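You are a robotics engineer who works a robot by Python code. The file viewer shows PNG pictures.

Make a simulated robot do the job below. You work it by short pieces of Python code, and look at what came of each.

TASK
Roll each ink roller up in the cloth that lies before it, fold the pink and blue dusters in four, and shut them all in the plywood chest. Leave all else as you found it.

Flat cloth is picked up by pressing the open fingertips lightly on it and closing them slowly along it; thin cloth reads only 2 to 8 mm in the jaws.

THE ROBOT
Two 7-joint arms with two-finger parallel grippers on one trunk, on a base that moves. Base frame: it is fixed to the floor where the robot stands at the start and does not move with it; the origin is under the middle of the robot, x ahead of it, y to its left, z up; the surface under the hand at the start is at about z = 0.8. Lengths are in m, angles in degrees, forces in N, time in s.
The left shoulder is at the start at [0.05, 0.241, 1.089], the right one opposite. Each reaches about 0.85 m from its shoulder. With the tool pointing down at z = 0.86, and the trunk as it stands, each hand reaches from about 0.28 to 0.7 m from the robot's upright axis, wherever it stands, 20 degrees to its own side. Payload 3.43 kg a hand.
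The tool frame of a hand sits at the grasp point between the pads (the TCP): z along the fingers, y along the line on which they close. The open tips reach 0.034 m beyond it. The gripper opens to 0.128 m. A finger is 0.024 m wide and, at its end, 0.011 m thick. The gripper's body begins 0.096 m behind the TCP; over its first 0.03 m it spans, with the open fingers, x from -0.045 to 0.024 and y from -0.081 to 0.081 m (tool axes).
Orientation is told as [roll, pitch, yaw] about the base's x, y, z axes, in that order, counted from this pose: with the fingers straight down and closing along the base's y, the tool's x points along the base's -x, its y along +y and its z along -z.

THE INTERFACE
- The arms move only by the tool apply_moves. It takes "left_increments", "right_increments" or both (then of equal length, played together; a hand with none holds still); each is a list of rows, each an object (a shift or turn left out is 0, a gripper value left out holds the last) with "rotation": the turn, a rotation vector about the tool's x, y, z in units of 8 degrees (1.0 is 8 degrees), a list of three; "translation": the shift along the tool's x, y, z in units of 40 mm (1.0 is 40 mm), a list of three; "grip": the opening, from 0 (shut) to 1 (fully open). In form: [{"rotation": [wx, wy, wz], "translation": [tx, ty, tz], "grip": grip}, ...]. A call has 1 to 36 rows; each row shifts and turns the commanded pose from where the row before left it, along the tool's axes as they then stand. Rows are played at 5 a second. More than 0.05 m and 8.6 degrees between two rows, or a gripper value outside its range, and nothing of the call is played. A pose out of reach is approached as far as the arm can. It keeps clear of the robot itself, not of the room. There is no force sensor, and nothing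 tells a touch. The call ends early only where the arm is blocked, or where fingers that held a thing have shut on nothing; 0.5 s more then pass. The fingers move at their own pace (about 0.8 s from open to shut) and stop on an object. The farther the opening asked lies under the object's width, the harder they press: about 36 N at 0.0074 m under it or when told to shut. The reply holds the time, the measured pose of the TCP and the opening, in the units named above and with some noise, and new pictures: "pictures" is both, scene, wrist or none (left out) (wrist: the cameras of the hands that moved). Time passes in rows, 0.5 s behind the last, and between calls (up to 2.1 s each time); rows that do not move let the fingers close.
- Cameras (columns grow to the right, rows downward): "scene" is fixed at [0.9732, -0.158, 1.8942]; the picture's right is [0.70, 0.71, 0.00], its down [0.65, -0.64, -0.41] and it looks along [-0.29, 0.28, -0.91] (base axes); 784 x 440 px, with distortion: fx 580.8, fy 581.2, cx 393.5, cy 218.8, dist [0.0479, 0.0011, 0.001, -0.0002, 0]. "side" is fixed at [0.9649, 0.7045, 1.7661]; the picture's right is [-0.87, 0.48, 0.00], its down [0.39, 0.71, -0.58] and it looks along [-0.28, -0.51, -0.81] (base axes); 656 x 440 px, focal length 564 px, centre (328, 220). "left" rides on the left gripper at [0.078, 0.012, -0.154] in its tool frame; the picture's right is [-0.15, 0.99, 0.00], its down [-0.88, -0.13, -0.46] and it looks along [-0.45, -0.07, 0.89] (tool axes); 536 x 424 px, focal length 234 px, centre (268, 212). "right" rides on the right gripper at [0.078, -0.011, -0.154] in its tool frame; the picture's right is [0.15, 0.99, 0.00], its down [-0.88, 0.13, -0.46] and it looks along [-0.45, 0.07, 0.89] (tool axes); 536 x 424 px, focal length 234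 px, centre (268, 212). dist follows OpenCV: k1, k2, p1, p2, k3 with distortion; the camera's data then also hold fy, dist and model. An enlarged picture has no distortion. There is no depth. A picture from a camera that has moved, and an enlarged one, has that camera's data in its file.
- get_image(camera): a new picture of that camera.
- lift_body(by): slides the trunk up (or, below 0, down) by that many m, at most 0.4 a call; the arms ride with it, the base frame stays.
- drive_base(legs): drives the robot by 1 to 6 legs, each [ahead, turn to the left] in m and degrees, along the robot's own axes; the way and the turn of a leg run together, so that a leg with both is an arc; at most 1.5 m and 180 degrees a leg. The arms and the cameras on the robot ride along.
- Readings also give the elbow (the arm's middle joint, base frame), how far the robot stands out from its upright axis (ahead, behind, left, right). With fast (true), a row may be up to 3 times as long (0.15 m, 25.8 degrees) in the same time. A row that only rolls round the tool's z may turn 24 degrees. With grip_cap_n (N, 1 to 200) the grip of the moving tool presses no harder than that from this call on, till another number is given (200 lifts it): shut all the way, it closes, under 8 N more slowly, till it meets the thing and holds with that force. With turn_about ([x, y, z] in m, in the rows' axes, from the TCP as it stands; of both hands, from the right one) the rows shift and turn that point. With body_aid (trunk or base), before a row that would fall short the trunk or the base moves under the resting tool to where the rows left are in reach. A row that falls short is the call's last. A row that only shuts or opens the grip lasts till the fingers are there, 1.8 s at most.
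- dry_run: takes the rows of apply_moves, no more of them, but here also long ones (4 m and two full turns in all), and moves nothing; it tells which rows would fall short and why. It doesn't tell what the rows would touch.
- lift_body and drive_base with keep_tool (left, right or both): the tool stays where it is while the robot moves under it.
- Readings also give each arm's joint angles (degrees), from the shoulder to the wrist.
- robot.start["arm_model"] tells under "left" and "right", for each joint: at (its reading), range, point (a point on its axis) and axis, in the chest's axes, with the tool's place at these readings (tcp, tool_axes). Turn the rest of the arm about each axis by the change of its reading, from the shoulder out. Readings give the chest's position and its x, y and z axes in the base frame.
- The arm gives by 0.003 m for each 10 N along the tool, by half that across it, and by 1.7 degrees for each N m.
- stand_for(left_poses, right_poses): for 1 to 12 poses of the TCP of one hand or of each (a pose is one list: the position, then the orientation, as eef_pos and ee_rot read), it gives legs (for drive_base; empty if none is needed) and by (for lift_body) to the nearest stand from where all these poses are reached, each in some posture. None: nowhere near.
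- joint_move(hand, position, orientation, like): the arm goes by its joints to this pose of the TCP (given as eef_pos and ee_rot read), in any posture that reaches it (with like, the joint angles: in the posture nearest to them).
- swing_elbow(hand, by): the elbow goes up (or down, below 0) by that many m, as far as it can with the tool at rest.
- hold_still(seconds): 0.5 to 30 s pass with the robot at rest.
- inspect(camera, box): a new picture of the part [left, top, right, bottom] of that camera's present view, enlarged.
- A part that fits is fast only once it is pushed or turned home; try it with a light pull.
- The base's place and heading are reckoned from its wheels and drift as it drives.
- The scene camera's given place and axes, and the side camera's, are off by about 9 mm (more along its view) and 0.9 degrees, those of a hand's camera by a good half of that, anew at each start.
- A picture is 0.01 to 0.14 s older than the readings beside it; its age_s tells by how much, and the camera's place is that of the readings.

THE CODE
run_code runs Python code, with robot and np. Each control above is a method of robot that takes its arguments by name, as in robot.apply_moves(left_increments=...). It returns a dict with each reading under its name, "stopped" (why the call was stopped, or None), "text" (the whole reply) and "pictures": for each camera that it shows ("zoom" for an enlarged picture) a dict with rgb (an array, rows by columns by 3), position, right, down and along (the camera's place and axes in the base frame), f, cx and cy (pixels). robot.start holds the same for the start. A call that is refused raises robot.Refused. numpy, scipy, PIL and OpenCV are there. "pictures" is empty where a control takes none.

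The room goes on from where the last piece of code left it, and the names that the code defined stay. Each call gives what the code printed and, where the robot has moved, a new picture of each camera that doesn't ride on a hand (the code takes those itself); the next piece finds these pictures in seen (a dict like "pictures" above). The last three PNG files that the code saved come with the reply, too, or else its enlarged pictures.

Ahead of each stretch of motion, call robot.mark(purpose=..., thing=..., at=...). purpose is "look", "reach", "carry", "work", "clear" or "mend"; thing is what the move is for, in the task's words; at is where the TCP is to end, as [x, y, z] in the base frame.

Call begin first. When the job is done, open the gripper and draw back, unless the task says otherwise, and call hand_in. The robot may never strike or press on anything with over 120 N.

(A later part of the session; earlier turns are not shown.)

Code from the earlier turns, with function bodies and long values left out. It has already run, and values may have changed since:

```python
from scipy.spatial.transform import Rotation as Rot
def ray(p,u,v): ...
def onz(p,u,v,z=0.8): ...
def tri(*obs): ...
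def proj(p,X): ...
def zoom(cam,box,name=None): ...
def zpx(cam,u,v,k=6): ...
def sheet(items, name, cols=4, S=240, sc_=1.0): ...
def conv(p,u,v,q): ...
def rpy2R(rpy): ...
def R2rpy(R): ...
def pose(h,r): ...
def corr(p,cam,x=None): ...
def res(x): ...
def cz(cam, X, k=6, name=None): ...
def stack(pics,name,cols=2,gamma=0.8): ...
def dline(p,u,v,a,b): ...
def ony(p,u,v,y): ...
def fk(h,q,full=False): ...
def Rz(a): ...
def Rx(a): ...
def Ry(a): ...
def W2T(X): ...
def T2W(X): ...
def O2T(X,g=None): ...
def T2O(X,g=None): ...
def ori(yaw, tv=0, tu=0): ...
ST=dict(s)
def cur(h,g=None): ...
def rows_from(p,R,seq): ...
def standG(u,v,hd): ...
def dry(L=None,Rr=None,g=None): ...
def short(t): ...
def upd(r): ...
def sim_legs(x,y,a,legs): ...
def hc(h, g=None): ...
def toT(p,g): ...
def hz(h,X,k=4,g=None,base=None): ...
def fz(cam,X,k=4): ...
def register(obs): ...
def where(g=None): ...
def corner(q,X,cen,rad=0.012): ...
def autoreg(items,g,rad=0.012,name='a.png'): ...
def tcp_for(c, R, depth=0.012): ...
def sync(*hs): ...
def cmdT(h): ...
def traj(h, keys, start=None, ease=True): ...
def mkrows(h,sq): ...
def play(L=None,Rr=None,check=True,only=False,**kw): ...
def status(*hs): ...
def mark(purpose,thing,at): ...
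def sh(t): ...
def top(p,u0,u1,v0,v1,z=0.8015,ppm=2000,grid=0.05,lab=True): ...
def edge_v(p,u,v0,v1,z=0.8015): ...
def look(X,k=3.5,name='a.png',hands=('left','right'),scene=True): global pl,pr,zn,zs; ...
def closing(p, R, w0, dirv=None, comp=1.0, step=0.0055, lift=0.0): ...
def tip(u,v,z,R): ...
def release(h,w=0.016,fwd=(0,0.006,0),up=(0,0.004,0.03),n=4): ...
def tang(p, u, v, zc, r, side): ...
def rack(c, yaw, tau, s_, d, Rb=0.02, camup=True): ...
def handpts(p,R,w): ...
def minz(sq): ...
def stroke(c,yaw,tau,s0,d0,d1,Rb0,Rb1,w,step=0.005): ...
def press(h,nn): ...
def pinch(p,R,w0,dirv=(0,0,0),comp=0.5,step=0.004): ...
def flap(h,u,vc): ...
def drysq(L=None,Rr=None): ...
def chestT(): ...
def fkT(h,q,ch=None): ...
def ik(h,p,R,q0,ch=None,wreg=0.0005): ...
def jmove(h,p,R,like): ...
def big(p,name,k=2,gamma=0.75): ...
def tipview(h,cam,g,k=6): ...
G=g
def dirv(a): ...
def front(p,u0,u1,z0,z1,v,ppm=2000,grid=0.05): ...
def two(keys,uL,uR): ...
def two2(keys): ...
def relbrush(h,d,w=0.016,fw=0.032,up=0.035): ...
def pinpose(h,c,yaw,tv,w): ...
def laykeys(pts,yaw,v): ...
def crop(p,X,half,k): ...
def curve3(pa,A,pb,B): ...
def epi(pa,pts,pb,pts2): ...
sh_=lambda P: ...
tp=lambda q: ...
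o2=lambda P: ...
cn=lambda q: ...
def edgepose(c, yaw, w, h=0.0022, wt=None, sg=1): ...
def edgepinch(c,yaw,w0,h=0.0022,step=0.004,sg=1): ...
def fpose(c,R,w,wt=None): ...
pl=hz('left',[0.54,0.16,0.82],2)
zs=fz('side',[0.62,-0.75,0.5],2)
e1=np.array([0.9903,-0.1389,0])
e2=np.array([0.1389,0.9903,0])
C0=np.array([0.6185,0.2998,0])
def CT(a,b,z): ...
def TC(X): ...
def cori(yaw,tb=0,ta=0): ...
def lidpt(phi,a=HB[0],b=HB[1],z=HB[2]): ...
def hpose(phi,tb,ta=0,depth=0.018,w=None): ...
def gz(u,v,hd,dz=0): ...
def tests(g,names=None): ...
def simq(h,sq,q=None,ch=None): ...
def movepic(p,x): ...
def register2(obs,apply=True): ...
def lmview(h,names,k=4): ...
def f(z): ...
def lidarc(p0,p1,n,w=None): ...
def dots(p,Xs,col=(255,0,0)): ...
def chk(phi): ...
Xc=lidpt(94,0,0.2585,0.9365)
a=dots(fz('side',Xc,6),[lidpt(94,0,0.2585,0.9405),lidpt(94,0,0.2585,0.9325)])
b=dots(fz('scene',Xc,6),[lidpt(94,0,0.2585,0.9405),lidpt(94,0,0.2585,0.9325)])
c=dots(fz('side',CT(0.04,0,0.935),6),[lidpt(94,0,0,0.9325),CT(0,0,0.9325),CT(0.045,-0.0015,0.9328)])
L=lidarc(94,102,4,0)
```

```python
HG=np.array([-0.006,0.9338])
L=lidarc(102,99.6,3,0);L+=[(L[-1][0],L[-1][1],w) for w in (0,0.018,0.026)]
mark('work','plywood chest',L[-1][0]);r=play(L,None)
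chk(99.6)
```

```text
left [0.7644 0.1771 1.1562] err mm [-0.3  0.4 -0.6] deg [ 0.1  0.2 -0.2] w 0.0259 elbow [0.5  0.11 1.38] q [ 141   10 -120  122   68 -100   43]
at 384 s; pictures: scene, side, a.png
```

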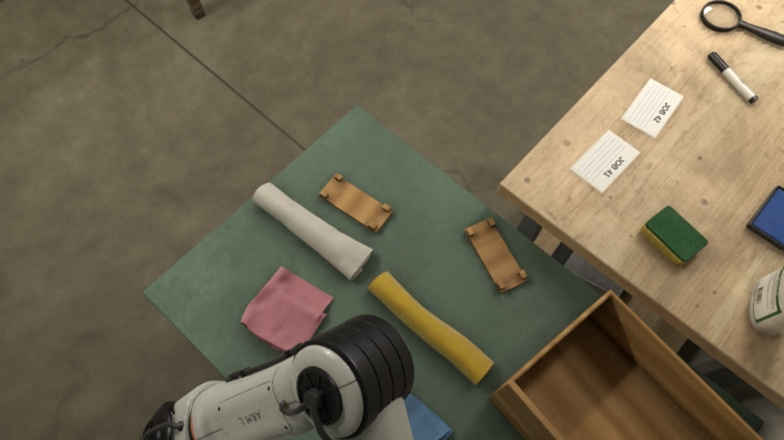

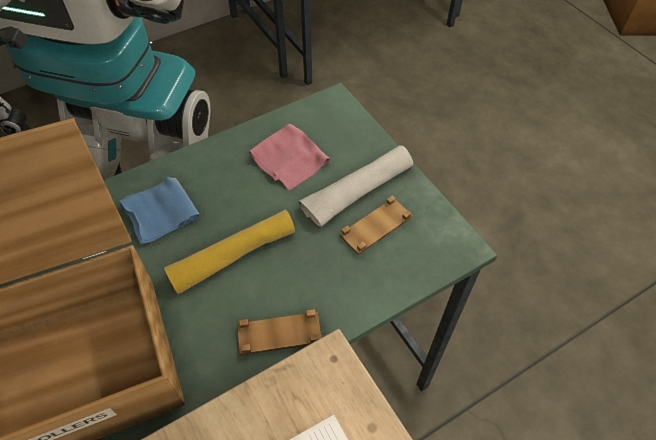

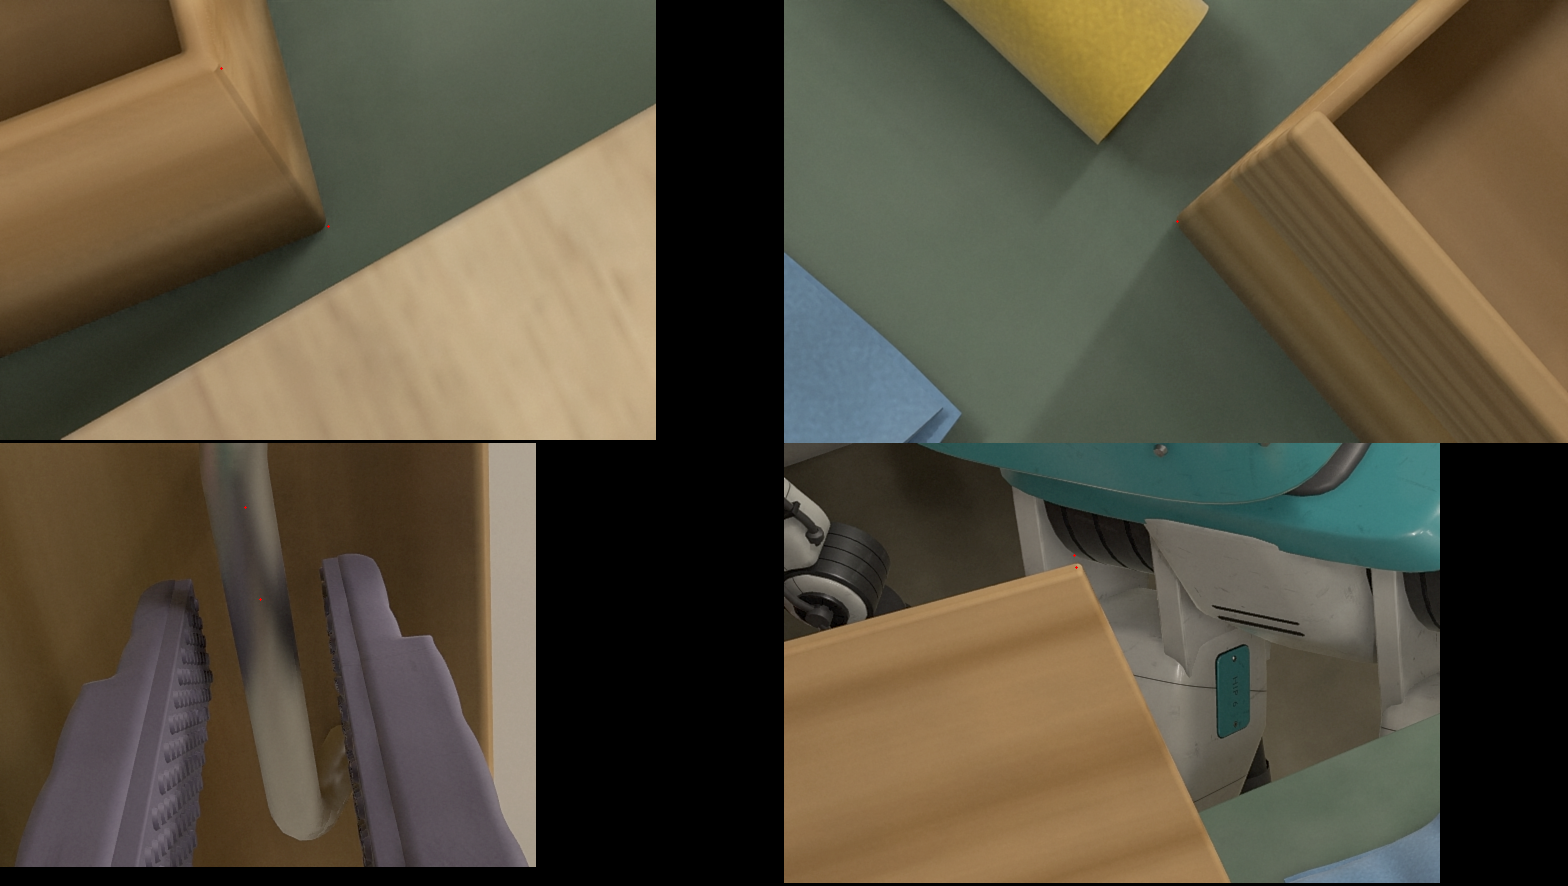

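```python
HOPEN=cmdT('left')[:2];HG=np.array([-0.004,0.9335])
a=fz('side',CT(0.06,0.06,0.83),3.5);b=fz('scene',CT(0.05,0.2,0.83),3.5)
a2=fz('side',CT(0.0,0.0,1.17),6);b2=fz('scene',lidpt(99.6,0,0.2585,0.9365),6)
stack([dots(a,[CT(0.01,0.01,0.81),CT(0.01,0.01,0.9325),CT(0.1,0.01,0.81),CT(0.01,0.1,0.81)]),dots(b,[CT(0.01,0.2485,0.81),CT(0.01,0.2485,0.9325),CT(0.1,0.2485,0.81),CT(0.01,0.15,0.81)])],'a.png',2,0.5)
def boxd(X,lo,hi):
    d=np.maximum(np.array(lo)-X,X-np.array(hi));return np.linalg.norm(np.maximum(d,0),axis=1)+np.minimum(d.max(1),0)
def obst(X,phi=99):
    Y=np.c_[(X-C0)@e1,(X-C0)@e2,X[:,2]]
    c,s=np.cos(np.radians(phi)),np.sin(np.radians(phi));x,y=Y[:,1]-HG[0],Y[:,2]-HG[1]
    Z=np.c_[Y[:,0],HG[0]+c*x+s*y,HG[1]-s*x+c*y]
    lid=np.minimum(boxd(Z,[0,0,0.9325],[0.33,0.2585,0.9405]),boxd(Z,[0.108,0.217,0.94],[0.22,0.229,0.983]))
    W=np.min([boxd(Y,[0,0,.8],[.01,.2585,.9325]),boxd(Y,[.3195,0,.8],[.3295,.2585,.9325]),boxd(Y,[0,0,.8],[.33,.01,.9325]),boxd(Y,[0,.2485,.8],[.33,.2585,.9325])],0)
    return lid,W
def handcloud(p,R,w):
    Pn=[]
    for sg in(-1,1):
        for x in(-.012,.012):
            for z in np.linspace(0.034,-0.096,14): Pn+=[[x,sg*w/2,z],[x,sg*(w/2+(0.011 if z>0.004 else 0.018)),z]]
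    for z in(-.096,-.115,-.135):
        for y in np.linspace(-.081,.081,13): Pn+=[[-.026,y,z],[.026,y,z]]
        for y in(-.02,0,.02): Pn+=[[-.047,y,z]]
    for z in(-.135,-.15,-.18):
        for y in(-.028,0,.028): Pn+=[[.1,y,z],[.06,y,z]]
    for z in(-.15,-.18,-.21):
        for t in np.arange(0,6.28,0.52): Pn+=[[.047*np.cos(t),.047*np.sin(t),z]]
    return np.array(p)+np.array(Pn)@R.T
def armcloud(pp):
    X=np.concatenate([np.linspace(pp[i],pp[i+1],n) for i,n in((1,5),(2,10),(3,6),(4,12))]);return X
def clear(sq,q=None,phi=99,ch=None,show=True,every=1):
    q=np.array(ST['left_joint angles'],float) if q is None else q;out=[]
    for p,R,w in sq:
        q,e=ik('left',p,R,q,ch);pp=fkT('left',q,ch)[2];la,wa=obst(armcloud(pp),phi);lh,wh=obst(handcloud(p,R,w if w is not None else 0.01),phi)
        out.append((min(la.min(),wa.min())-0.05,lh.min(),wh.min(),e,q.copy(),pp[3]))
    if show:
        for i,o in enumerate(out):
            if i%every==every-1 or i==len(out)-1: print(i,'arm %.3f hand-lid %.3f hand-wall %.3f ik %.1f'%o[:4],o[4].round(),o[5].round(2))
        print('MIN arm %.3f hand-lid %.3f hand-wall %.3f'%tuple(min(o[k] for o in out) for k in range(3)))
    return out
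o=clear([cmdT('left')[:2]+(0.026,)])
```

```text
0 arm 0.182 hand-lid 0.000 hand-wall 0.206 ik 0.0 [ 141.   10. -120.  122.   68. -100.   43.] [0.5  0.11 1.38]
MIN arm 0.182 hand-lid 0.000 hand-wall 0.206
at 384 s; pictures: a.png
```

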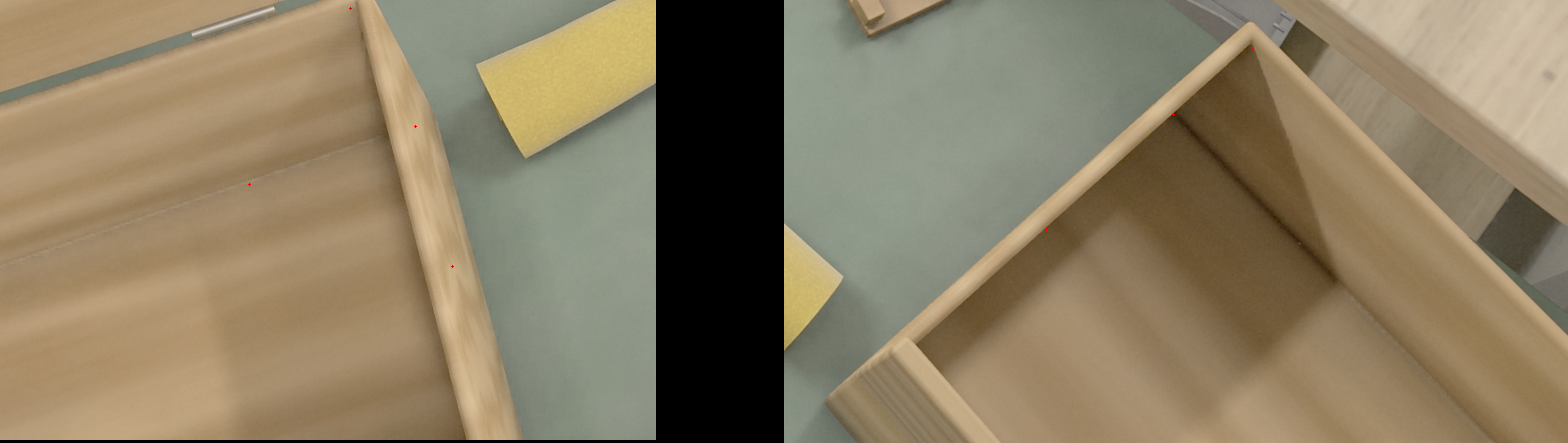

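```python
p,R=HOPEN
Rb=ori(-90);Rm1=cori(-20,50,8);Rm2=ori(-60,22,5)
L=traj('left',[(3,p-R[:,2]*0.04,R,0.03),(6,tip(0.69,0.135,1.075,Rm1),Rm1,0.034),(7,tip(0.565,0.15,0.97,Rm2),Rm2,0.04),(7,tip(0.495,0.148,0.865,Rb),Rb,0.044)])
o=clear(L,every=3);print(drysq(L,None))
def ck(pts,w=None): return [(n,tip(*CT(a,b,z),cori(y,tb,ta)),cori(y,tb,ta),w) for n,a,b,z,y,tb,ta in pts]
st=(tip(0.51,0.147,0.80,Rb),Rb,0.006)
for tbb in (0,-8):
  Cy=traj('left',[(6,tip(0.52,0.15,0.92,ori(-90,0,8)),ori(-90,0,8),None)]+ck([(7,-0.08,0.04,1.04,-90,0,20),(6,0.04,0.11,1.06,-90,tbb,30),(6,0.2,0.10,1.03,-90,tbb,45),(6,0.29,0.085,0.91,-90,tbb,52),(6,0.215,0.08,0.84,-90,tbb,35)]),start=st)
  oo=clear(Cy,o[-1][4],every=4)
```

```text
2 arm 0.211 hand-lid 0.021 hand-wall 0.230 ik 0.0 [ 143.    7. -114.  124.   74. -104.   45.] [0.5  0.09 1.39]
5 arm 0.210 hand-lid 0.032 hand-wall 0.222 ik 0.0 [ 142.   10. -110.  129.   82. -103.   44.] [0.49 0.11 1.39]
8 arm 0.188 hand-lid 0.068 hand-wall 0.208 ik 0.0 [ 139.   19. -106.  134.   91.  -98.   36.] [0.46 0.14 1.37]
11 arm 0.170 hand-lid 0.101 hand-wall 0.177 ik 0.0 [ 137.   35. -106.  143.   93.  -93.   17.] [0.4  0.19 1.34]
14 arm 0.165 hand-lid 0.101 hand-wall 0.145 ik 1.2 [ 159.   40. -137.  144.  103.  -69.  -16.] [0.32 0.15 1.37]
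17 arm 0.118 hand-lid 0.098 hand-wall 0.140 ik 1.5 [ 156.   56. -147.  144.  100.  -71.  -43.] [0.27 0.19 1.31]
20 arm 0.111 hand-lid 0.097 hand-wall 0.157 ik 0.3 [ 145.   77. -147.  144.   91.  -79.  -67.] [0.21 0.2  1.21]
22 arm 0.109 hand-lid 0.092 hand-wall 0.147 ik 0.0 [ 141.   81. -147.  142.   90.  -81.  -77.] [0.2  0.2  1.18]
MIN arm 0.109 hand-lid 0.005 hand-wall 0.138
left hand would fall short: row 13, 14, 15, 16, 17, 18, 19, 20, 21, 23 (row 13: joint 4 at its end (1 is at the shoulder); short by 0.014 m and 3.0 degrees)
3 arm 0.109 hand-lid 0.088 hand-wall 0.152 ik 0.0 [ 138.   83. -141.  142.   90.  -79.  -77.] [0.2  0.2  1.18]
7 arm 0.105 hand-lid 0.060 hand-wall 0.134 ik 0.0 [ 149.   88. -131.  135.  104.  -90.  -89.] [0.18 0.18 1.16]
11 arm 0.152 hand-lid 0.058 hand-wall 0.124 ik 0.0 [ 147.   79. -129.   99.  112.  -90. -122.] [0.21 0.2  1.2 ]
15 arm 0.172 hand-lid 0.095 hand-wall 0.124 ik 0.0 [ 137.   67. -127.   80.  123.  -82. -134.] [0.26 0.21 1.24]
19 arm 0.139 hand-lid 0.104 hand-wall 0.127 ik 0.0 [ 126.   55. -122.   68.  132.  -72. -136.] [0.33 0.23 1.25]
23 arm 0.080 hand-lid 0.087 hand-wall 0.126 ik 0.0 [ 116.   48. -118.   68.  138.  -56. -136.] [0.37 0.24 1.23]
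27 arm 0.033 hand-lid 0.064 hand-wall 0.073 ik 0.0 [ 103.   40. -114.   65.  141.  -42. -139.] [0.42 0.25 1.2 ]
31 arm 0.010 hand-lid 0.045 hand-wall 0.026 ik 0.0 [  92.   36. -111.   61.  143.  -35. -146.] [0.45 0.25 1.15]
35 arm 0.014 hand-lid 0.037 hand-wall 0.024 ik 0.0 [  97.   38. -122.   65.  136.  -39. -138.] [0.44 0.25 1.17]
36 arm 0.015 hand-lid 0.037 hand-wall 0.023 ik 0.0 [  98.   38. -123.   66.  136.  -39. -137.] [0.44 0.25 1.17]
MIN arm 0.010 hand-lid 0.037 hand-wall 0.021
3 arm 0.109 hand-lid 0.088 hand-wall 0.152 ik 0.0 [ 138.   83. -141.  142.   90.  -79.  -77.] [0.2  0.2  1.18]
7 arm 0.105 hand-lid 0.060 hand-wall 0.134 ik 0.0 [ 149.   88. -131.  135.  104.  -90.  -89.] [0.18 0.18 1.16]
11 arm 0.152 hand-lid 0.057 hand-wall 0.124 ik 0.0 [ 147.   79. -129.   99.  112.  -90. -121.] [0.21 0.2  1.2 ]
15 arm 0.182 hand-lid 0.096 hand-wall 0.124 ik 0.0 [ 134.   64. -126.   74.  127.  -85. -138.] [0.27 0.22 1.24]
19 arm 0.148 hand-lid 0.120 hand-wall 0.126 ik 0.0 [ 120.   49. -120.   53.  140.  -83. -145.] [0.36 0.24 1.25]
23 arm 0.090 hand-lid 0.106 hand-wall 0.127 ik 0.0 [ 110.   42. -115.   53.  147.  -68. -145.] [0.4  0.24 1.22]
27 arm 0.041 hand-lid 0.082 hand-wall 0.071 ik 0.0 [  99.   35. -111.   50.  150.  -56. -150.] [0.45 0.24 1.18]
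31 arm 0.015 hand-lid 0.064 hand-wall 0.025 ik 0.0 [  89.   31. -108.   45.  153.  -51. -157.] [0.48 0.24 1.14]
35 arm 0.025 hand-lid 0.056 hand-wall 0.043 ik 0.0 [  92.   33. -118.   50.  146.  -53. -150.] [0.46 0.24 1.15]
36 arm 0.026 hand-lid 0.055 hand-wall 0.041 ik 0.0 [  93.   33. -119.   51.  145.  -53. -149.] [0.46 0.24 1.15]
MIN arm 0.015 hand-lid 0.037 hand-wall 0.020
at 384 s; pictures: scene, side
```

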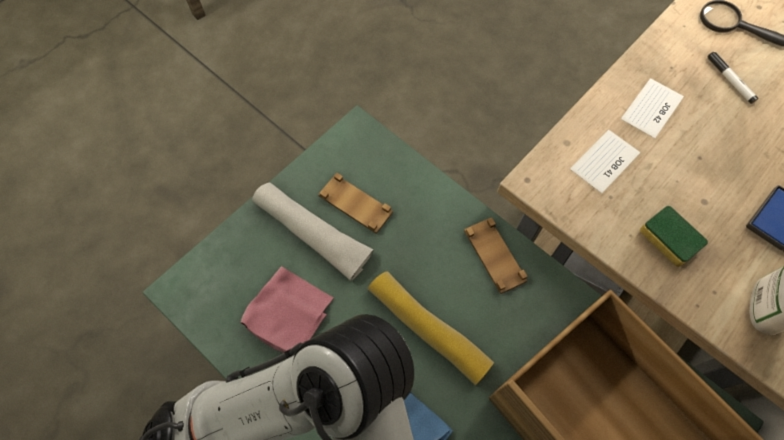

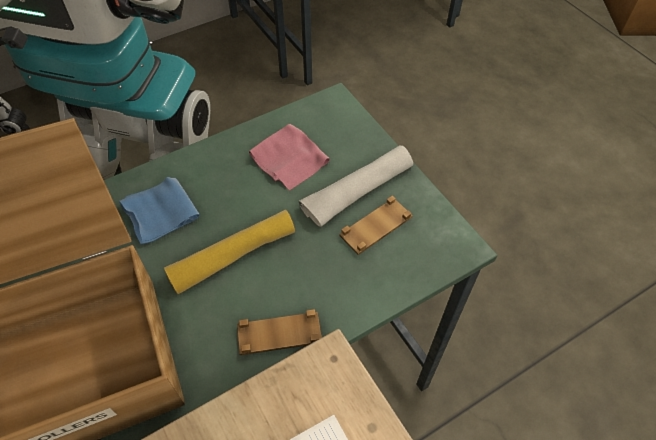

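```python
def chz(dz): o,A=chestT();return o+[0,0,dz],A
def Gdz(dz): return dict(a=G['a'],t=G['t']+[0,0,dz])
Rb=ori(-90,0,4.5);Rm1=cori(-20,46,0);Rm2=ori(-60,12,-6)
L=traj('left',[(3,p-R[:,2]*0.04,R,0.03),(6,tip(0.68,0.14,1.06,Rm1),Rm1,0.034),(7,tip(0.555,0.16,0.94,Rm2),Rm2,0.04),(6,tip(0.50,0.149,0.845,Rb),Rb,0.044)])
for dz in (0.04,0.08):
  print('dz',dz);ch=chz(dz)
  o=clear(L+[(tip(0.49,0.147,0.80,Rb),Rb,0.044)],ch=ch,every=12)
  st=(tip(0.51,0.147,0.80,Rb),Rb,0.006)
  Cy=traj('left',[(6,tip(0.52,0.17,0.92,ori(-90,0,2)),ori(-90,0,2),None)]+ck([(7,-0.08,0.04,1.04,-90,0,15),(6,0.04,0.11,1.06,-90,-5,30),(6,0.2,0.10,1.03,-90,-5,50),(6,0.29,0.085,0.91,-90,-5,58),(6,0.215,0.08,0.84,-90,-5,40)]),start=st)
  oo=clear(Cy,o[-1][4],ch=ch,every=6)
  B=traj('left',ck([(8,-0.08,0.1,1.03,0,10,20),(8,0.15,0.19,1.0,0,14,22),(8,0.155,0.215,0.815,0,14,22)],0.05),start=(tip(0.44,0.32,0.81,ori(0,14,22)),ori(0,14,22),0.05))
  q=ik('left',*B[0][:2],[115,60,-120,100,100,-60,0],ch)[0]
  oo=clear(B,q,ch=ch,every=8)
```

```text
dz 0.04
11 arm 0.143 hand-lid 0.077 hand-wall 0.153 ik 0.0 [ 129.   36. -114.  140.   90.  -90.   10.] [0.41 0.21 1.35]
22 arm 0.137 hand-lid 0.117 hand-wall 0.131 ik 0.0 [ 109.   84. -140.  139.   65.  -64.  -76.] [0.2  0.2  1.19]
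MIN arm 0.091 hand-lid 0.005 hand-wall 0.121
5 arm 0.078 hand-lid 0.070 hand-wall 0.145 ik 0.0 [ 125.   80. -126.  137.   92.  -83.  -79.] [0.21 0.21 1.22]
11 arm 0.137 hand-lid 0.049 hand-wall 0.123 ik 0.0 [ 132.   78. -118.  100.  107.  -90. -119.] [0.22 0.21 1.23]
17 arm 0.168 hand-lid 0.112 hand-wall 0.119 ik 0.0 [ 118.   60. -114.   68.  125.  -80. -138.] [0.31 0.24 1.26]
23 arm 0.097 hand-lid 0.098 hand-wall 0.126 ik 0.0 [ 102.   50. -105.   64.  139.  -58. -144.] [0.37 0.25 1.23]
29 arm 0.026 hand-lid 0.061 hand-wall 0.026 ik 0.0 [  81.   36.  -97.   52.  147.  -43. -159.] [0.45 0.24 1.15]
35 arm 0.030 hand-lid 0.049 hand-wall 0.035 ik 0.0 [  83.   38. -107.   55.  140.  -44. -152.] [0.44 0.25 1.15]
36 arm 0.031 hand-lid 0.048 hand-wall 0.033 ik 0.0 [  84.   38. -109.   56.  139.  -44. -151.] [0.44 0.25 1.15]
MIN arm 0.019 hand-lid 0.017 hand-wall 0.021
7 arm 0.165 hand-lid 0.100 hand-wall 0.117 ik 0.0 [ 115.   80. -102.   93.  100.  -81.  -37.] [0.22 0.21 1.21]
15 arm 0.059 hand-lid 0.102 hand-wall 0.075 ik 0.0 [ 101.   37. -101.   52.  102.  -66.  -36.] [0.44 0.25 1.23]
23 arm 0.018 hand-lid 0.099 hand-wall -0.003 ik 0.0 [ 79.  26. -98.  27. 107. -51. -53.] [0.5  0.23 1.13]
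MIN arm 0.018 hand-lid 0.066 hand-wall -0.003
dz 0.08
11 arm 0.143 hand-lid 0.077 hand-wall 0.153 ik 0.0 [ 125.   33. -119.  141.   82.  -86.   16.] [0.43 0.21 1.37]
22 arm 0.137 hand-lid 0.117 hand-wall 0.131 ik 0.0 [ 106.   78. -147.  135.   58.  -55.  -70.] [0.22 0.21 1.23]
MIN arm 0.090 hand-lid 0.005 hand-wall 0.121
5 arm 0.078 hand-lid 0.070 hand-wall 0.145 ik 0.0 [ 123.   78. -135.  136.   85.  -75.  -78.] [0.22 0.21 1.26]
11 arm 0.137 hand-lid 0.049 hand-wall 0.123 ik 0.0 [ 132.   79. -125.  102.  105.  -83. -120.] [0.21 0.2  1.27]
17 arm 0.172 hand-lid 0.112 hand-wall 0.119 ik 0.0 [ 118.   61. -120.   71.  127.  -74. -140.] [0.3  0.24 1.3 ]
23 arm 0.099 hand-lid 0.098 hand-wall 0.126 ik 0.0 [ 100.   50. -109.   64.  143.  -54. -149.] [0.37 0.25 1.26]
29 arm 0.023 hand-lid 0.061 hand-wall 0.026 ik 0.0 [  78.   34.  -98.   48.  152.  -42. -167.] [0.46 0.24 1.17]
35 arm 0.027 hand-lid 0.049 hand-wall 0.035 ik 0.0 [  79.   35. -109.   49.  145.  -43. -159.] [0.45 0.24 1.17]
36 arm 0.028 hand-lid 0.048 hand-wall 0.033 ik 0.0 [  80.   35. -111.   50.  144.  -43. -157.] [0.45 0.24 1.17]
MIN arm 0.015 hand-lid 0.017 hand-wall 0.021
7 arm 0.165 hand-lid 0.100 hand-wall 0.117 ik 0.0 [ 113.   81. -107.   95.   99.  -74.  -38.] [0.21 0.21 1.25]
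15 arm 0.067 hand-lid 0.102 hand-wall 0.075 ik 0.0 [  98.   38. -105.   53.  104.  -60.  -36.] [0.44 0.25 1.26]
23 arm -0.013 hand-lid 0.099 hand-wall -0.003 ik 0.0 [ 74.  16. -96.   8. 114. -51. -66.] [0.54 0.2  1.14]
MIN arm -0.013 hand-lid 0.066 hand-wall -0.003
at 384 s; pictures: none, as the robot has not moved
```

```python
Rb=ori(-88,0,4);Rm1=cori(-20,46,0);Rm2=ori(-60,12,-6)
L=traj('left',[(3,p-R[:,2]*0.04,R,0.03),(6,tip(0.68,0.14,1.06,Rm1),Rm1,0.034)])
mark('clear','plywood chest',L[-1][0])
r=play(L,None,grip_cap_n=200)
mark('reach','blue duster',tip(0.497,0.147,0.84,Rb))
r=upd(robot.lift_body(by=0.04,keep_tool='left'));sync('right');status('left')
L=traj('left',[(7,tip(0.555,0.16,0.94,Rm2),Rm2,0.04),(6,tip(0.497,0.148,0.84,Rb),Rb,0.04)])
o=clear(L,every=4)
r=play(L,None)
pl=hz('left',[0.50,0.15,0.81],2);zs=fz('side',[0.52,0.15,0.81],6)
stack([pl,zs,top(pl,0.42,0.65,0.04,0.25,z=0.806),top(zs,0.42,0.65,0.04,0.25,z=0.806)],'a.png',2,0.7)
```

```text
left [0.6767 0.1152 1.0832] err mm [ 0.1 -0.6 -0.4] deg [-0. -0.  0.] w 0.0348 elbow [0.46 0.14 1.38] q [ 141   19 -110  130   96  -95   27]
left [0.6767 0.1156 1.0827] err mm [ 0.1 -0.2 -0.9] deg [ 0.1 -0.1 -0. ] w 0.0348 elbow [0.48 0.14 1.4 ] q [ 137   16 -114  133   92  -92   34]
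3 arm 0.141 hand-lid 0.073 hand-wall 0.140 ik 0.0 [ 133.   39. -120.  140.   91.  -84.    2.] [0.39 0.21 1.35]
7 arm 0.095 hand-lid 0.076 hand-wall 0.129 ik 0.0 [ 127.   60. -130.  140.   89.  -80.  -36.] [0.3  0.23 1.28]
11 arm 0.121 hand-lid 0.106 hand-wall 0.139 ik 0.0 [ 122.   83. -141.  142.   74.  -72.  -70.] [0.2 0.2 1.2]
12 arm 0.125 hand-lid 0.109 hand-wall 0.140 ik 0.0 [ 121.   85. -142.  141.   74.  -71.  -75.] [0.19 0.19 1.19]
MIN arm 0.092 hand-lid 0.069 hand-wall 0.121
Traceback (most recent call last):
  File "code160", line 9, in <module>
    r=play(L,None)
  File "code22", line 37, in play
    assert mt<0.0499*k and mr<8.55*k,(h,mt,mr)
           ^^^^^^^^^^^^^^^^^^^^^^^^^
AssertionError: ('left', np.float64(0.028511847716862743), np.float64(8.587175485022211))
at 388 s; pictures: scene, side
```

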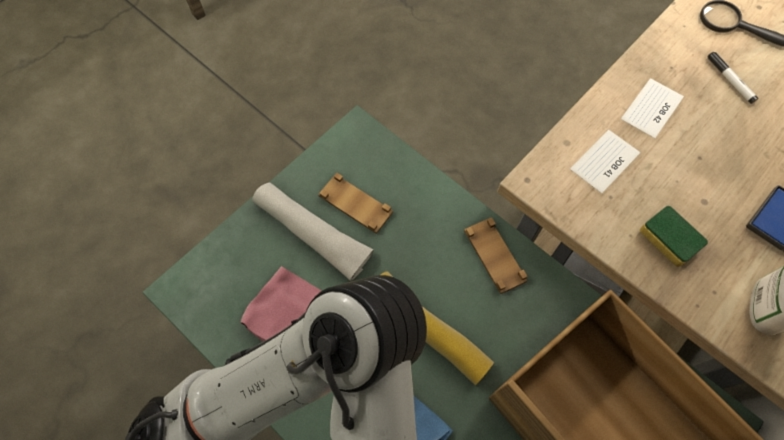

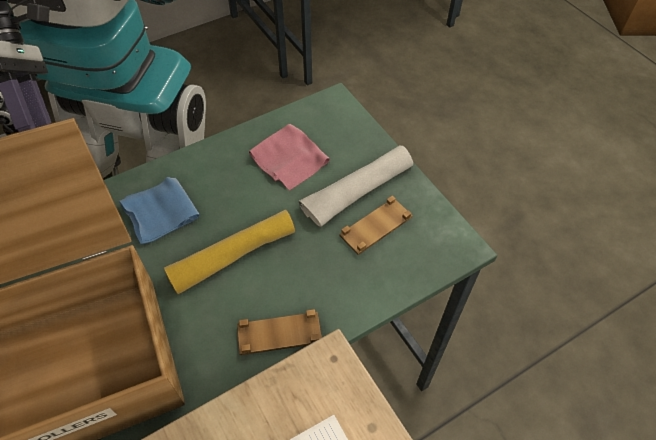

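```python
L=traj('left',[(8,tip(0.555,0.16,0.94,Rm2),Rm2,0.04),(7,tip(0.497,0.148,0.84,Rb),Rb,0.04)])
r=play(L,None)
pl=hz('left',[0.50,0.15,0.81],2);zs=fz('side',[0.52,0.15,0.81],6)
stack([pl,zs,top(pl,0.42,0.65,0.04,0.25,z=0.806),top(zs,0.42,0.65,0.04,0.25,z=0.806)],'a.png',2,0.7)
```

```text
left [0.4941 0.1485 0.8736] err mm [-0.6  0.5 -0.3] deg [ 0.2 -0.3  0. ] w 0.0408 elbow [0.19 0.19 1.19] q [ 106   86 -128  142   73  -72  -76]
at 391 s; pictures: scene, side, a.png
```

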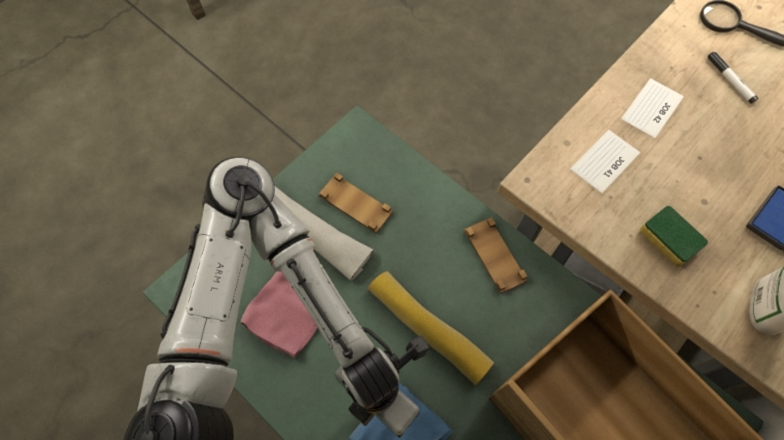

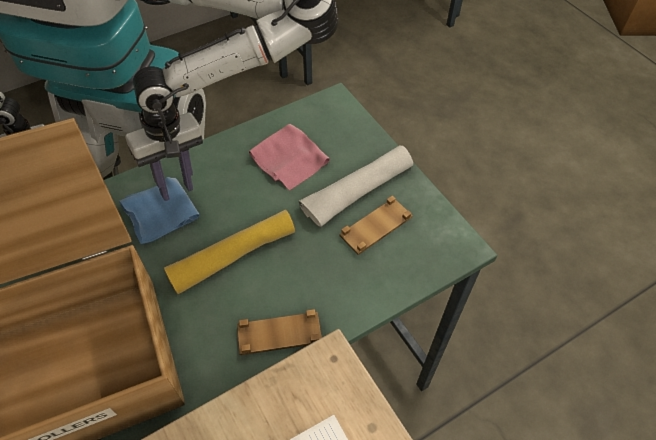

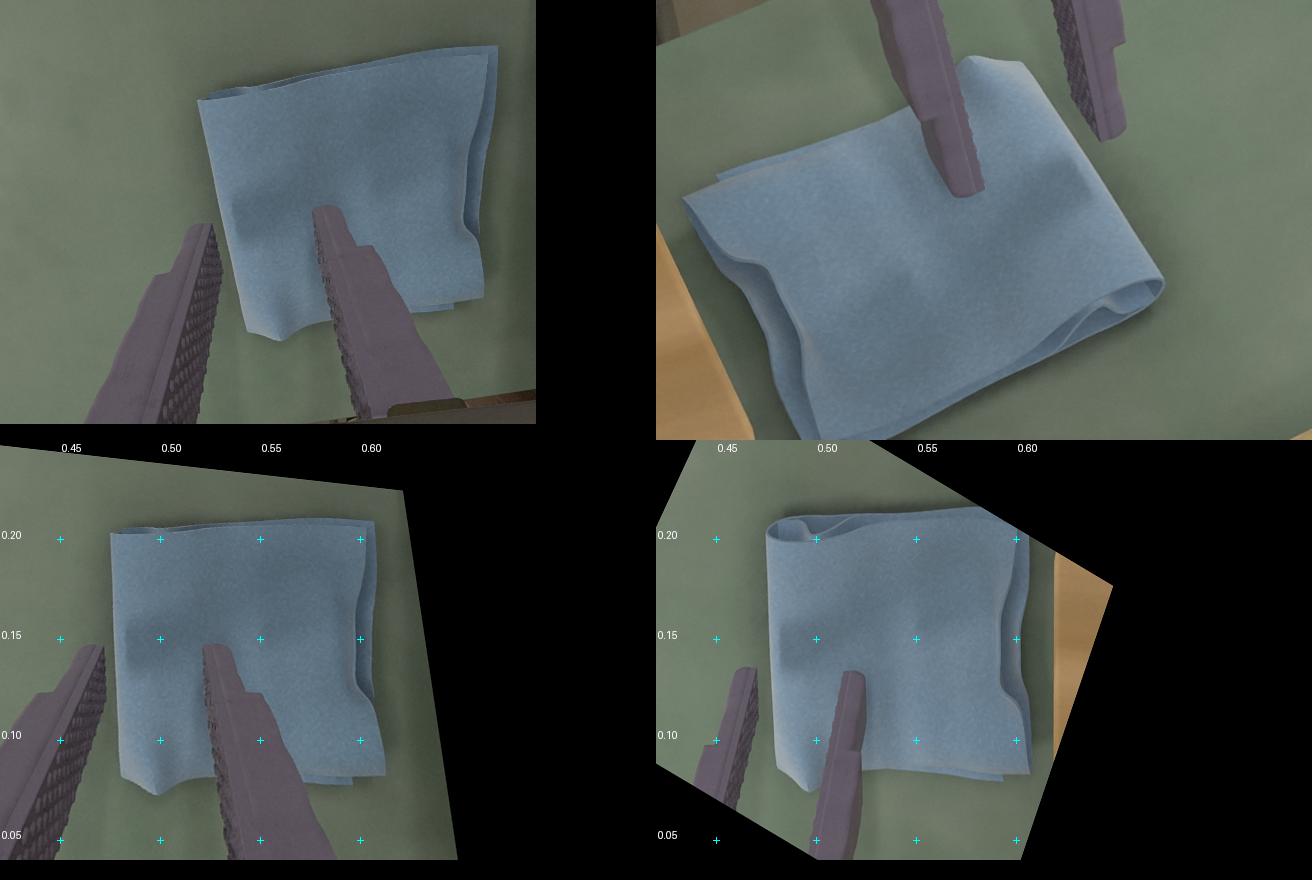

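```python
def edgepose(c,yaw,w,h=0.0022,wt=None,sg=1,tmax=5.5):
    t=min(tmax,np.degrees(np.arctan(h/(w+0.011))));R=ori(yaw)
    a=Rot.from_rotvec(np.radians(t)*np.array([1,0,0])).as_matrix();R1=R@a
    if sg*(R1@[0,1,0])[2]<0: R1=R@a.T
    return np.array(c)-R1@np.array([0,sg*(w/2+0.0055),0.034]),R1,(w if wt is None else wt)
c0=np.array([0.5155,0.146,0.8012]);w0=0.040
p0,R0_,_=edgepose(c0,-87.5,w0,0.0035)
L=traj('left',[(4,p0+[0,0,0.008],R0_,w0),(3,p0,R0_,w0)]);Lp=edgepinch(c0,-87.5,w0,0.0035)
print(drysq(L+Lp,None))
mark('reach','blue duster',p0)
r=play(L,None)
if r is not None:
    r=play(Lp,None)
    pl=hz('left',[0.505,0.16,0.81],3);zs=fz('side',[0.53,0.15,0.81],6)
    stack([pl,zs],'a.png',2,0.7)
```

```text
every row is in reach
left [0.4885 0.1444 0.8362] err mm [ 0.7 -0.4  2.8] deg [ 0.1 -0.4 -0.2] w 0.0408 elbow [0.2  0.19 1.18] q [ 102   85 -132  140   66  -66  -73]
left [0.5053 0.1456 0.837 ] err mm [0.6 0.  1.7] deg [ 0.1 -0.2 -0.1] w 0.0084 elbow [0.21 0.2  1.18] q [  97   82 -126  139   66  -66  -71]
at 395 s; pictures: scene, side, a.png
```

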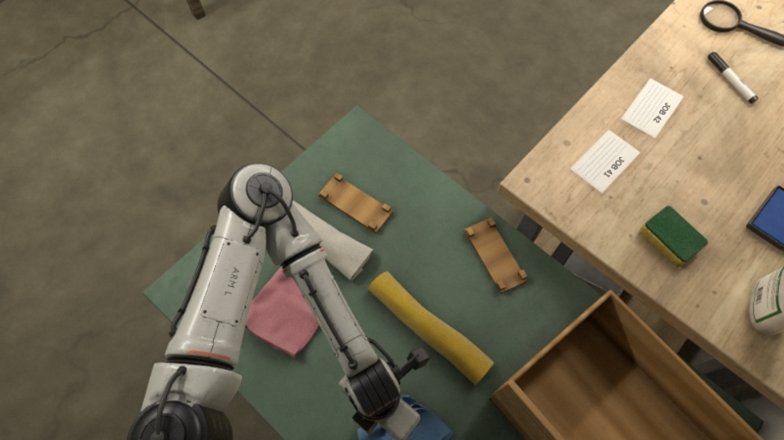

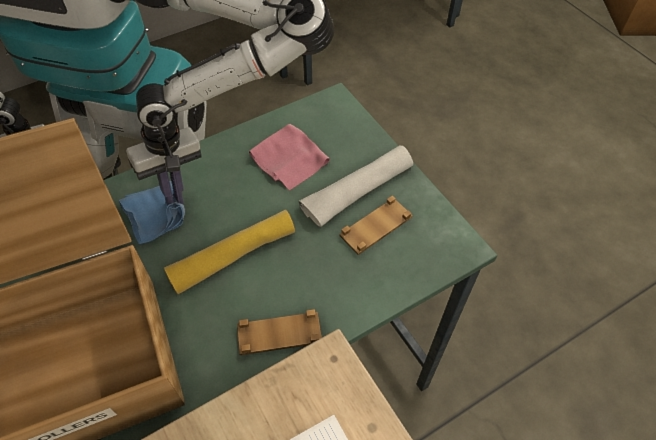

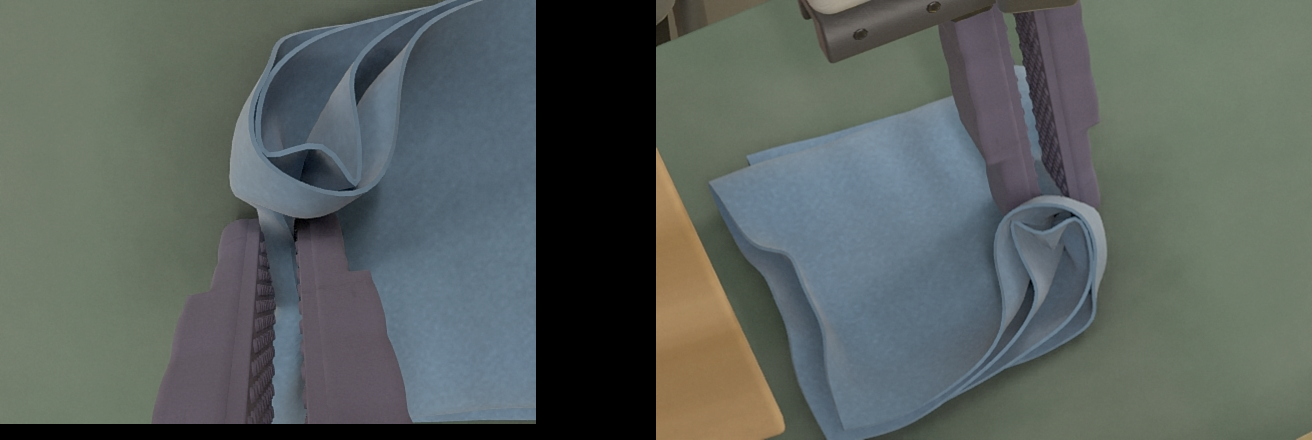

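```python
L=traj('left',[(4,tip(0.525,0.152,0.855,ori(-88,0,3)),ori(-88,0,3),None),(4,tip(0.53,0.19,0.935,ori(-90,0,4)),ori(-90,0,4),None)]+ck([(7,-0.085,0.06,1.045,-90,0,16)]))
o=clear(L,every=5)
mark('carry','blue duster',L[-1][0])
r=play(L,None)
X=CT(-0.08,0.06,1.0)
stack([hz('left',X,2),fz('side',X,4),fz('scene',X,4)],'a.png',2,0.7)
```

```text
4 arm 0.090 hand-lid 0.073 hand-wall 0.138 ik 0.0 [ 107.   79. -118.  138.   83.  -77.  -74.] [0.22 0.21 1.19]
9 arm 0.071 hand-lid 0.014 hand-wall 0.099 ik 0.0 [ 118.   82. -108.  123.   99.  -90.  -95.] [0.21 0.2  1.2 ]
14 arm 0.171 hand-lid 0.088 hand-wall 0.137 ik 0.0 [ 120.   76. -104.   89.  107.  -92. -128.] [0.23 0.21 1.22]
MIN arm 0.065 hand-lid 0.014 hand-wall 0.096
left [0.5343 0.3727 1.0769] err mm [ 1.   0.4 -0.8] deg [0.2 0.4 0.1] w 0.0034 elbow [0.23 0.22 1.22] q [ 117   76 -101   89  106  -93 -127]
at 399 s; pictures: scene, side, a.png
```

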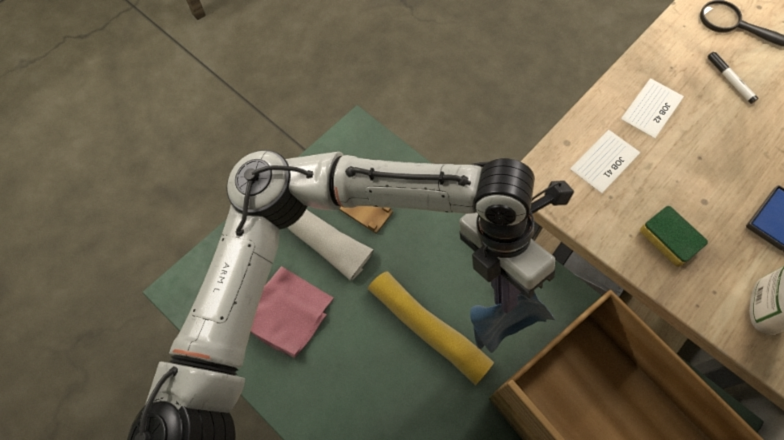

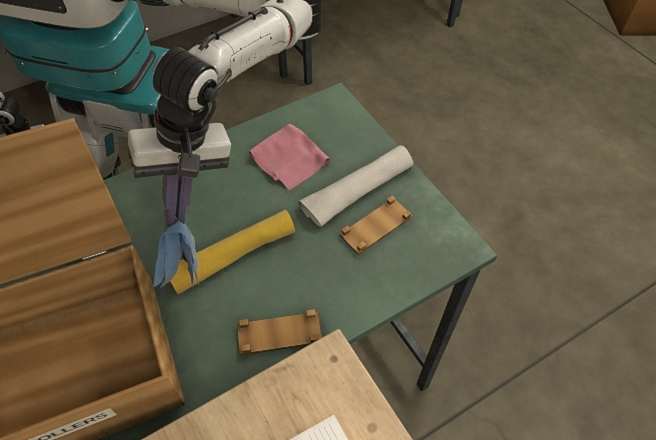

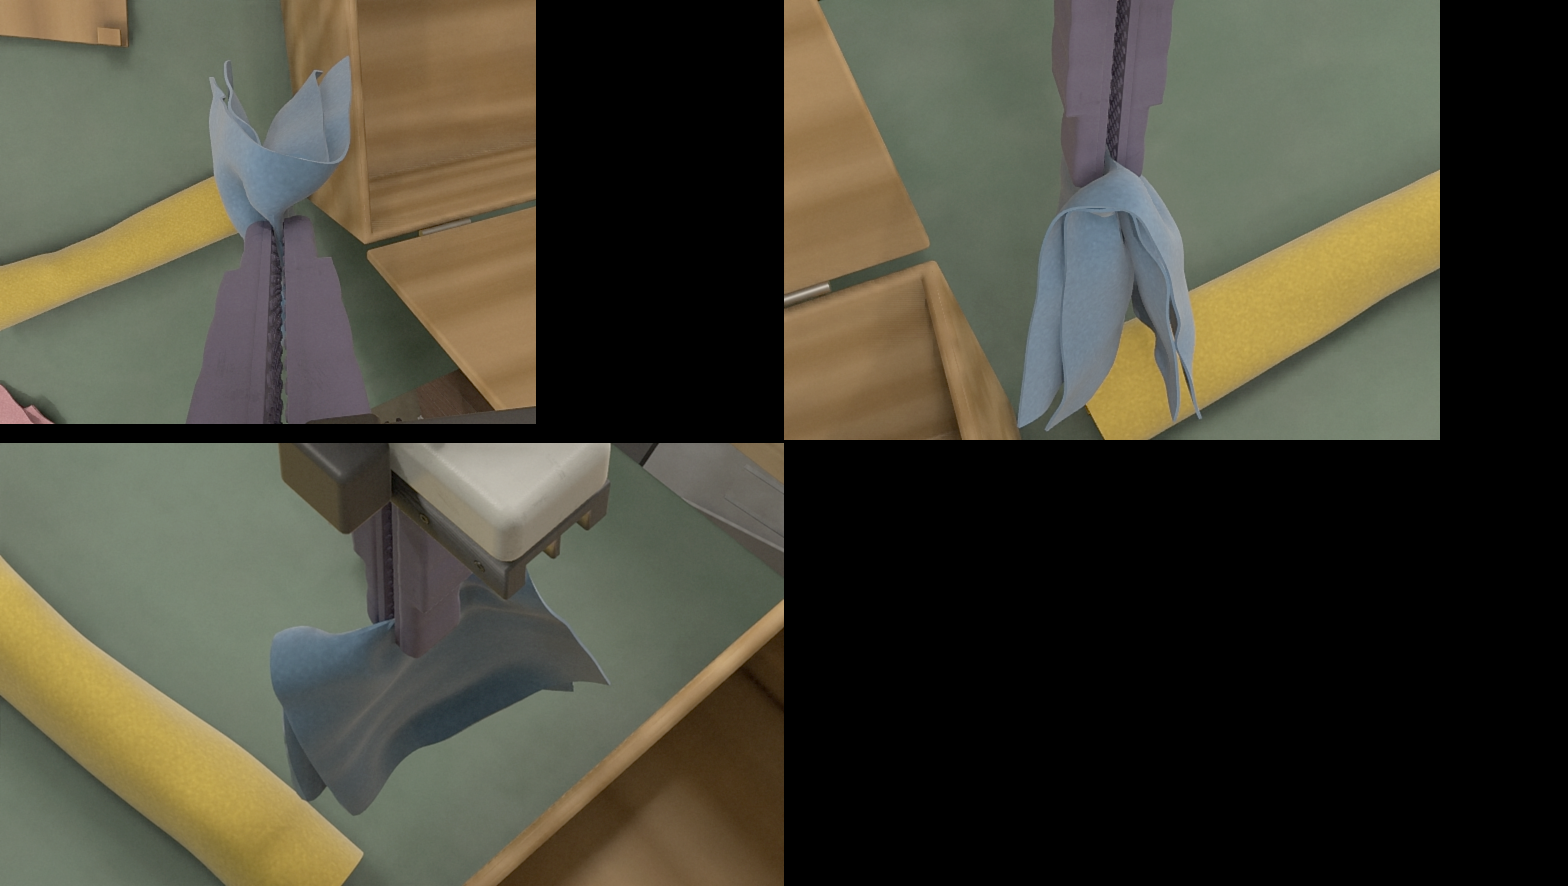

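```python
zl=hz('left',X,2);zs=fz('side',X,4)
for a_,b_ in (((1019-784,427),(348,57)),((1047-784,431),(319,71)),((1175-784,421),(229,61)),((1201-784,419),(212,77))): print(TC(tri((zs,*a_),(zl,*b_))[0]))
print(TC(cur('left')[0]+cur('left')[1][:,2]*0.034))
La=traj('left',ck([(5,0.03,0.11,1.075,-90,-2,27),(6,0.185,0.105,1.03,-90,-3,43),(6,0.275,0.092,0.945,-90,-3,53)]))
Lb=traj('left',ck([(4,0.258,0.09,0.912,-90,-3,50),(4,0.22,0.088,0.875,-90,-3,43),(4,0.19,0.087,0.846,-90,-2,35),(3,0.174,0.087,0.828,-90,-1,29)]),start=La[-1])
o=clear(La+Lb,every=3);print(drysq(La+Lb,None))
```

```text
[-0.0205  0.1233  0.976 ]
[-0.029   0.1175  0.9561]
[-0.0774  0.1302  0.9517]
[-0.0864  0.1234  0.9353]
[-0.0843  0.0606  1.0442]
2 arm 0.172 hand-lid 0.104 hand-wall 0.133 ik 0.0 [ 114.   66. -100.   76.  112.  -89. -131.] [0.28 0.23 1.24]
5 arm 0.151 hand-lid 0.112 hand-wall 0.140 ik 0.0 [ 109.   57.  -97.   66.  118.  -82. -133.] [0.33 0.25 1.24]
8 arm 0.107 hand-lid 0.103 hand-wall 0.142 ik 0.0 [ 102.   51.  -95.   64.  122.  -70. -134.] [0.36 0.25 1.22]
11 arm 0.073 hand-lid 0.091 hand-wall 0.112 ik 0.0 [  94.   47.  -93.   63.  125.  -59. -137.] [0.39 0.25 1.2 ]
14 arm 0.044 hand-lid 0.073 hand-wall 0.070 ik 0.0 [  85.   41.  -90.   59.  128.  -49. -143.] [0.42 0.25 1.16]
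17 arm 0.031 hand-lid 0.065 hand-wall 0.043 ik 0.0 [  81.   39.  -89.   57.  130.  -46. -146.] [0.43 0.25 1.14]
20 arm 0.032 hand-lid 0.060 hand-wall 0.054 ik 0.0 [  80.   40.  -90.   58.  129.  -45. -146.] [0.43 0.25 1.14]
23 arm 0.037 hand-lid 0.055 hand-wall 0.044 ik 0.0 [  80.   42.  -93.   60.  126.  -46. -144.] [0.42 0.25 1.14]
26 arm 0.037 hand-lid 0.051 hand-wall 0.025 ik 0.0 [  81.   43.  -97.   61.  122.  -47. -140.] [0.41 0.25 1.14]
29 arm 0.033 hand-lid 0.047 hand-wall 0.015 ik 0.0 [  83.   42. -102.   62.  118.  -48. -135.] [0.42 0.25 1.15]
31 arm 0.029 hand-lid 0.046 hand-wall 0.012 ik 0.0 [  84.   41. -104.   62.  115.  -49. -132.] [0.42 0.25 1.15]
MIN arm 0.029 hand-lid 0.046 hand-wall 0.012
every row is in reach
at 399 s; pictures: scene, side, 1187_zoom.png, 1188_zoom.png
```

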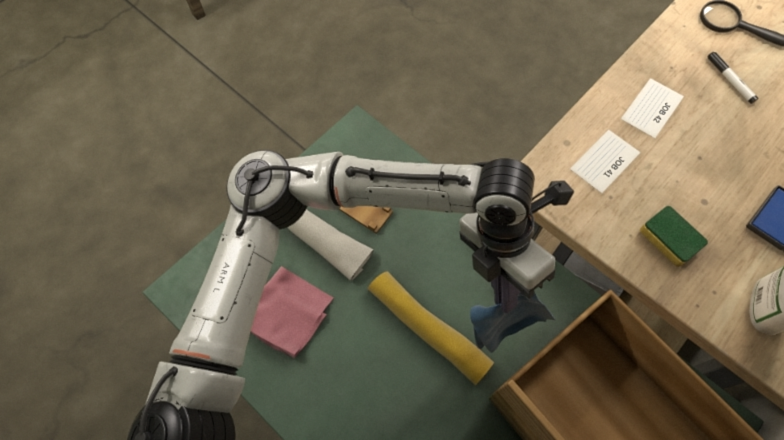

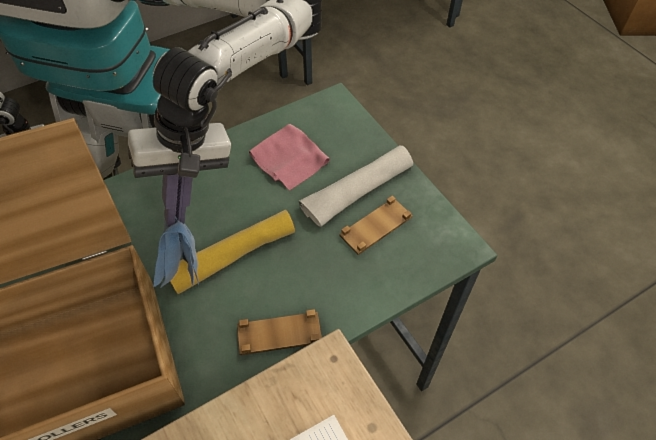

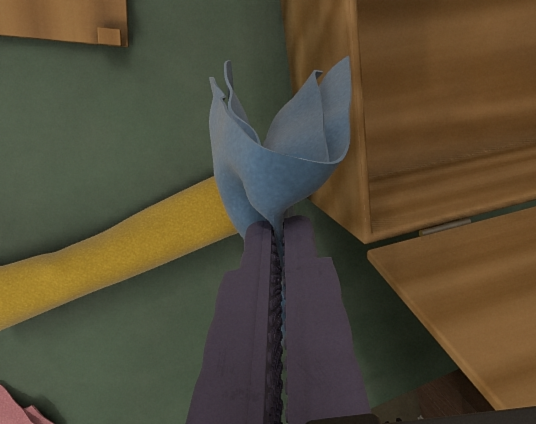

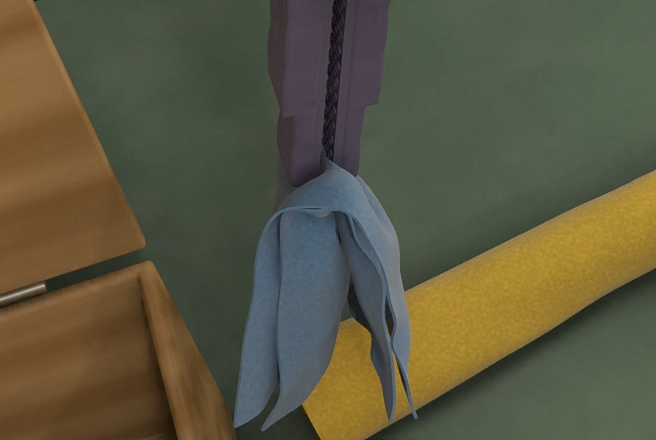

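```python
mark('carry','blue duster',La[-1][0])
r=play(La,None)
o=clear(Lb,every=4)
X=CT(0.28,0.09,0.88)
stack([hz('left',X,1.8),fz('side',CT(0.05,0.05,1.0),2),fz('scene',CT(0.1,0.08,0.95),2.2)],'a.png',2,0.6)
```

```text
left [0.8775 0.3579 0.9646] err mm [ 0.5 -0.3 -0.8] deg [ 0.2  0.  -0.1] w 0.0034 elbow [0.43 0.25 1.14] q [  81   39  -89   57  130  -45 -146]
3 arm 0.032 hand-lid 0.060 hand-wall 0.054 ik 0.0 [  80.   40.  -90.   58.  129.  -45. -146.] [0.43 0.25 1.14]
7 arm 0.038 hand-lid 0.054 hand-wall 0.037 ik 0.0 [  80.   42.  -95.   60.  125.  -46. -143.] [0.41 0.25 1.14]
11 arm 0.035 hand-lid 0.048 hand-wall 0.017 ik 0.0 [  83.   43. -100.   62.  120.  -48. -137.] [0.41 0.25 1.15]
14 arm 0.029 hand-lid 0.046 hand-wall 0.012 ik 0.0 [  84.   41. -104.   62.  116.  -49. -133.] [0.42 0.25 1.15]
MIN arm 0.029 hand-lid 0.046 hand-wall 0.012
at 404 s; pictures: scene, side, a.png
```

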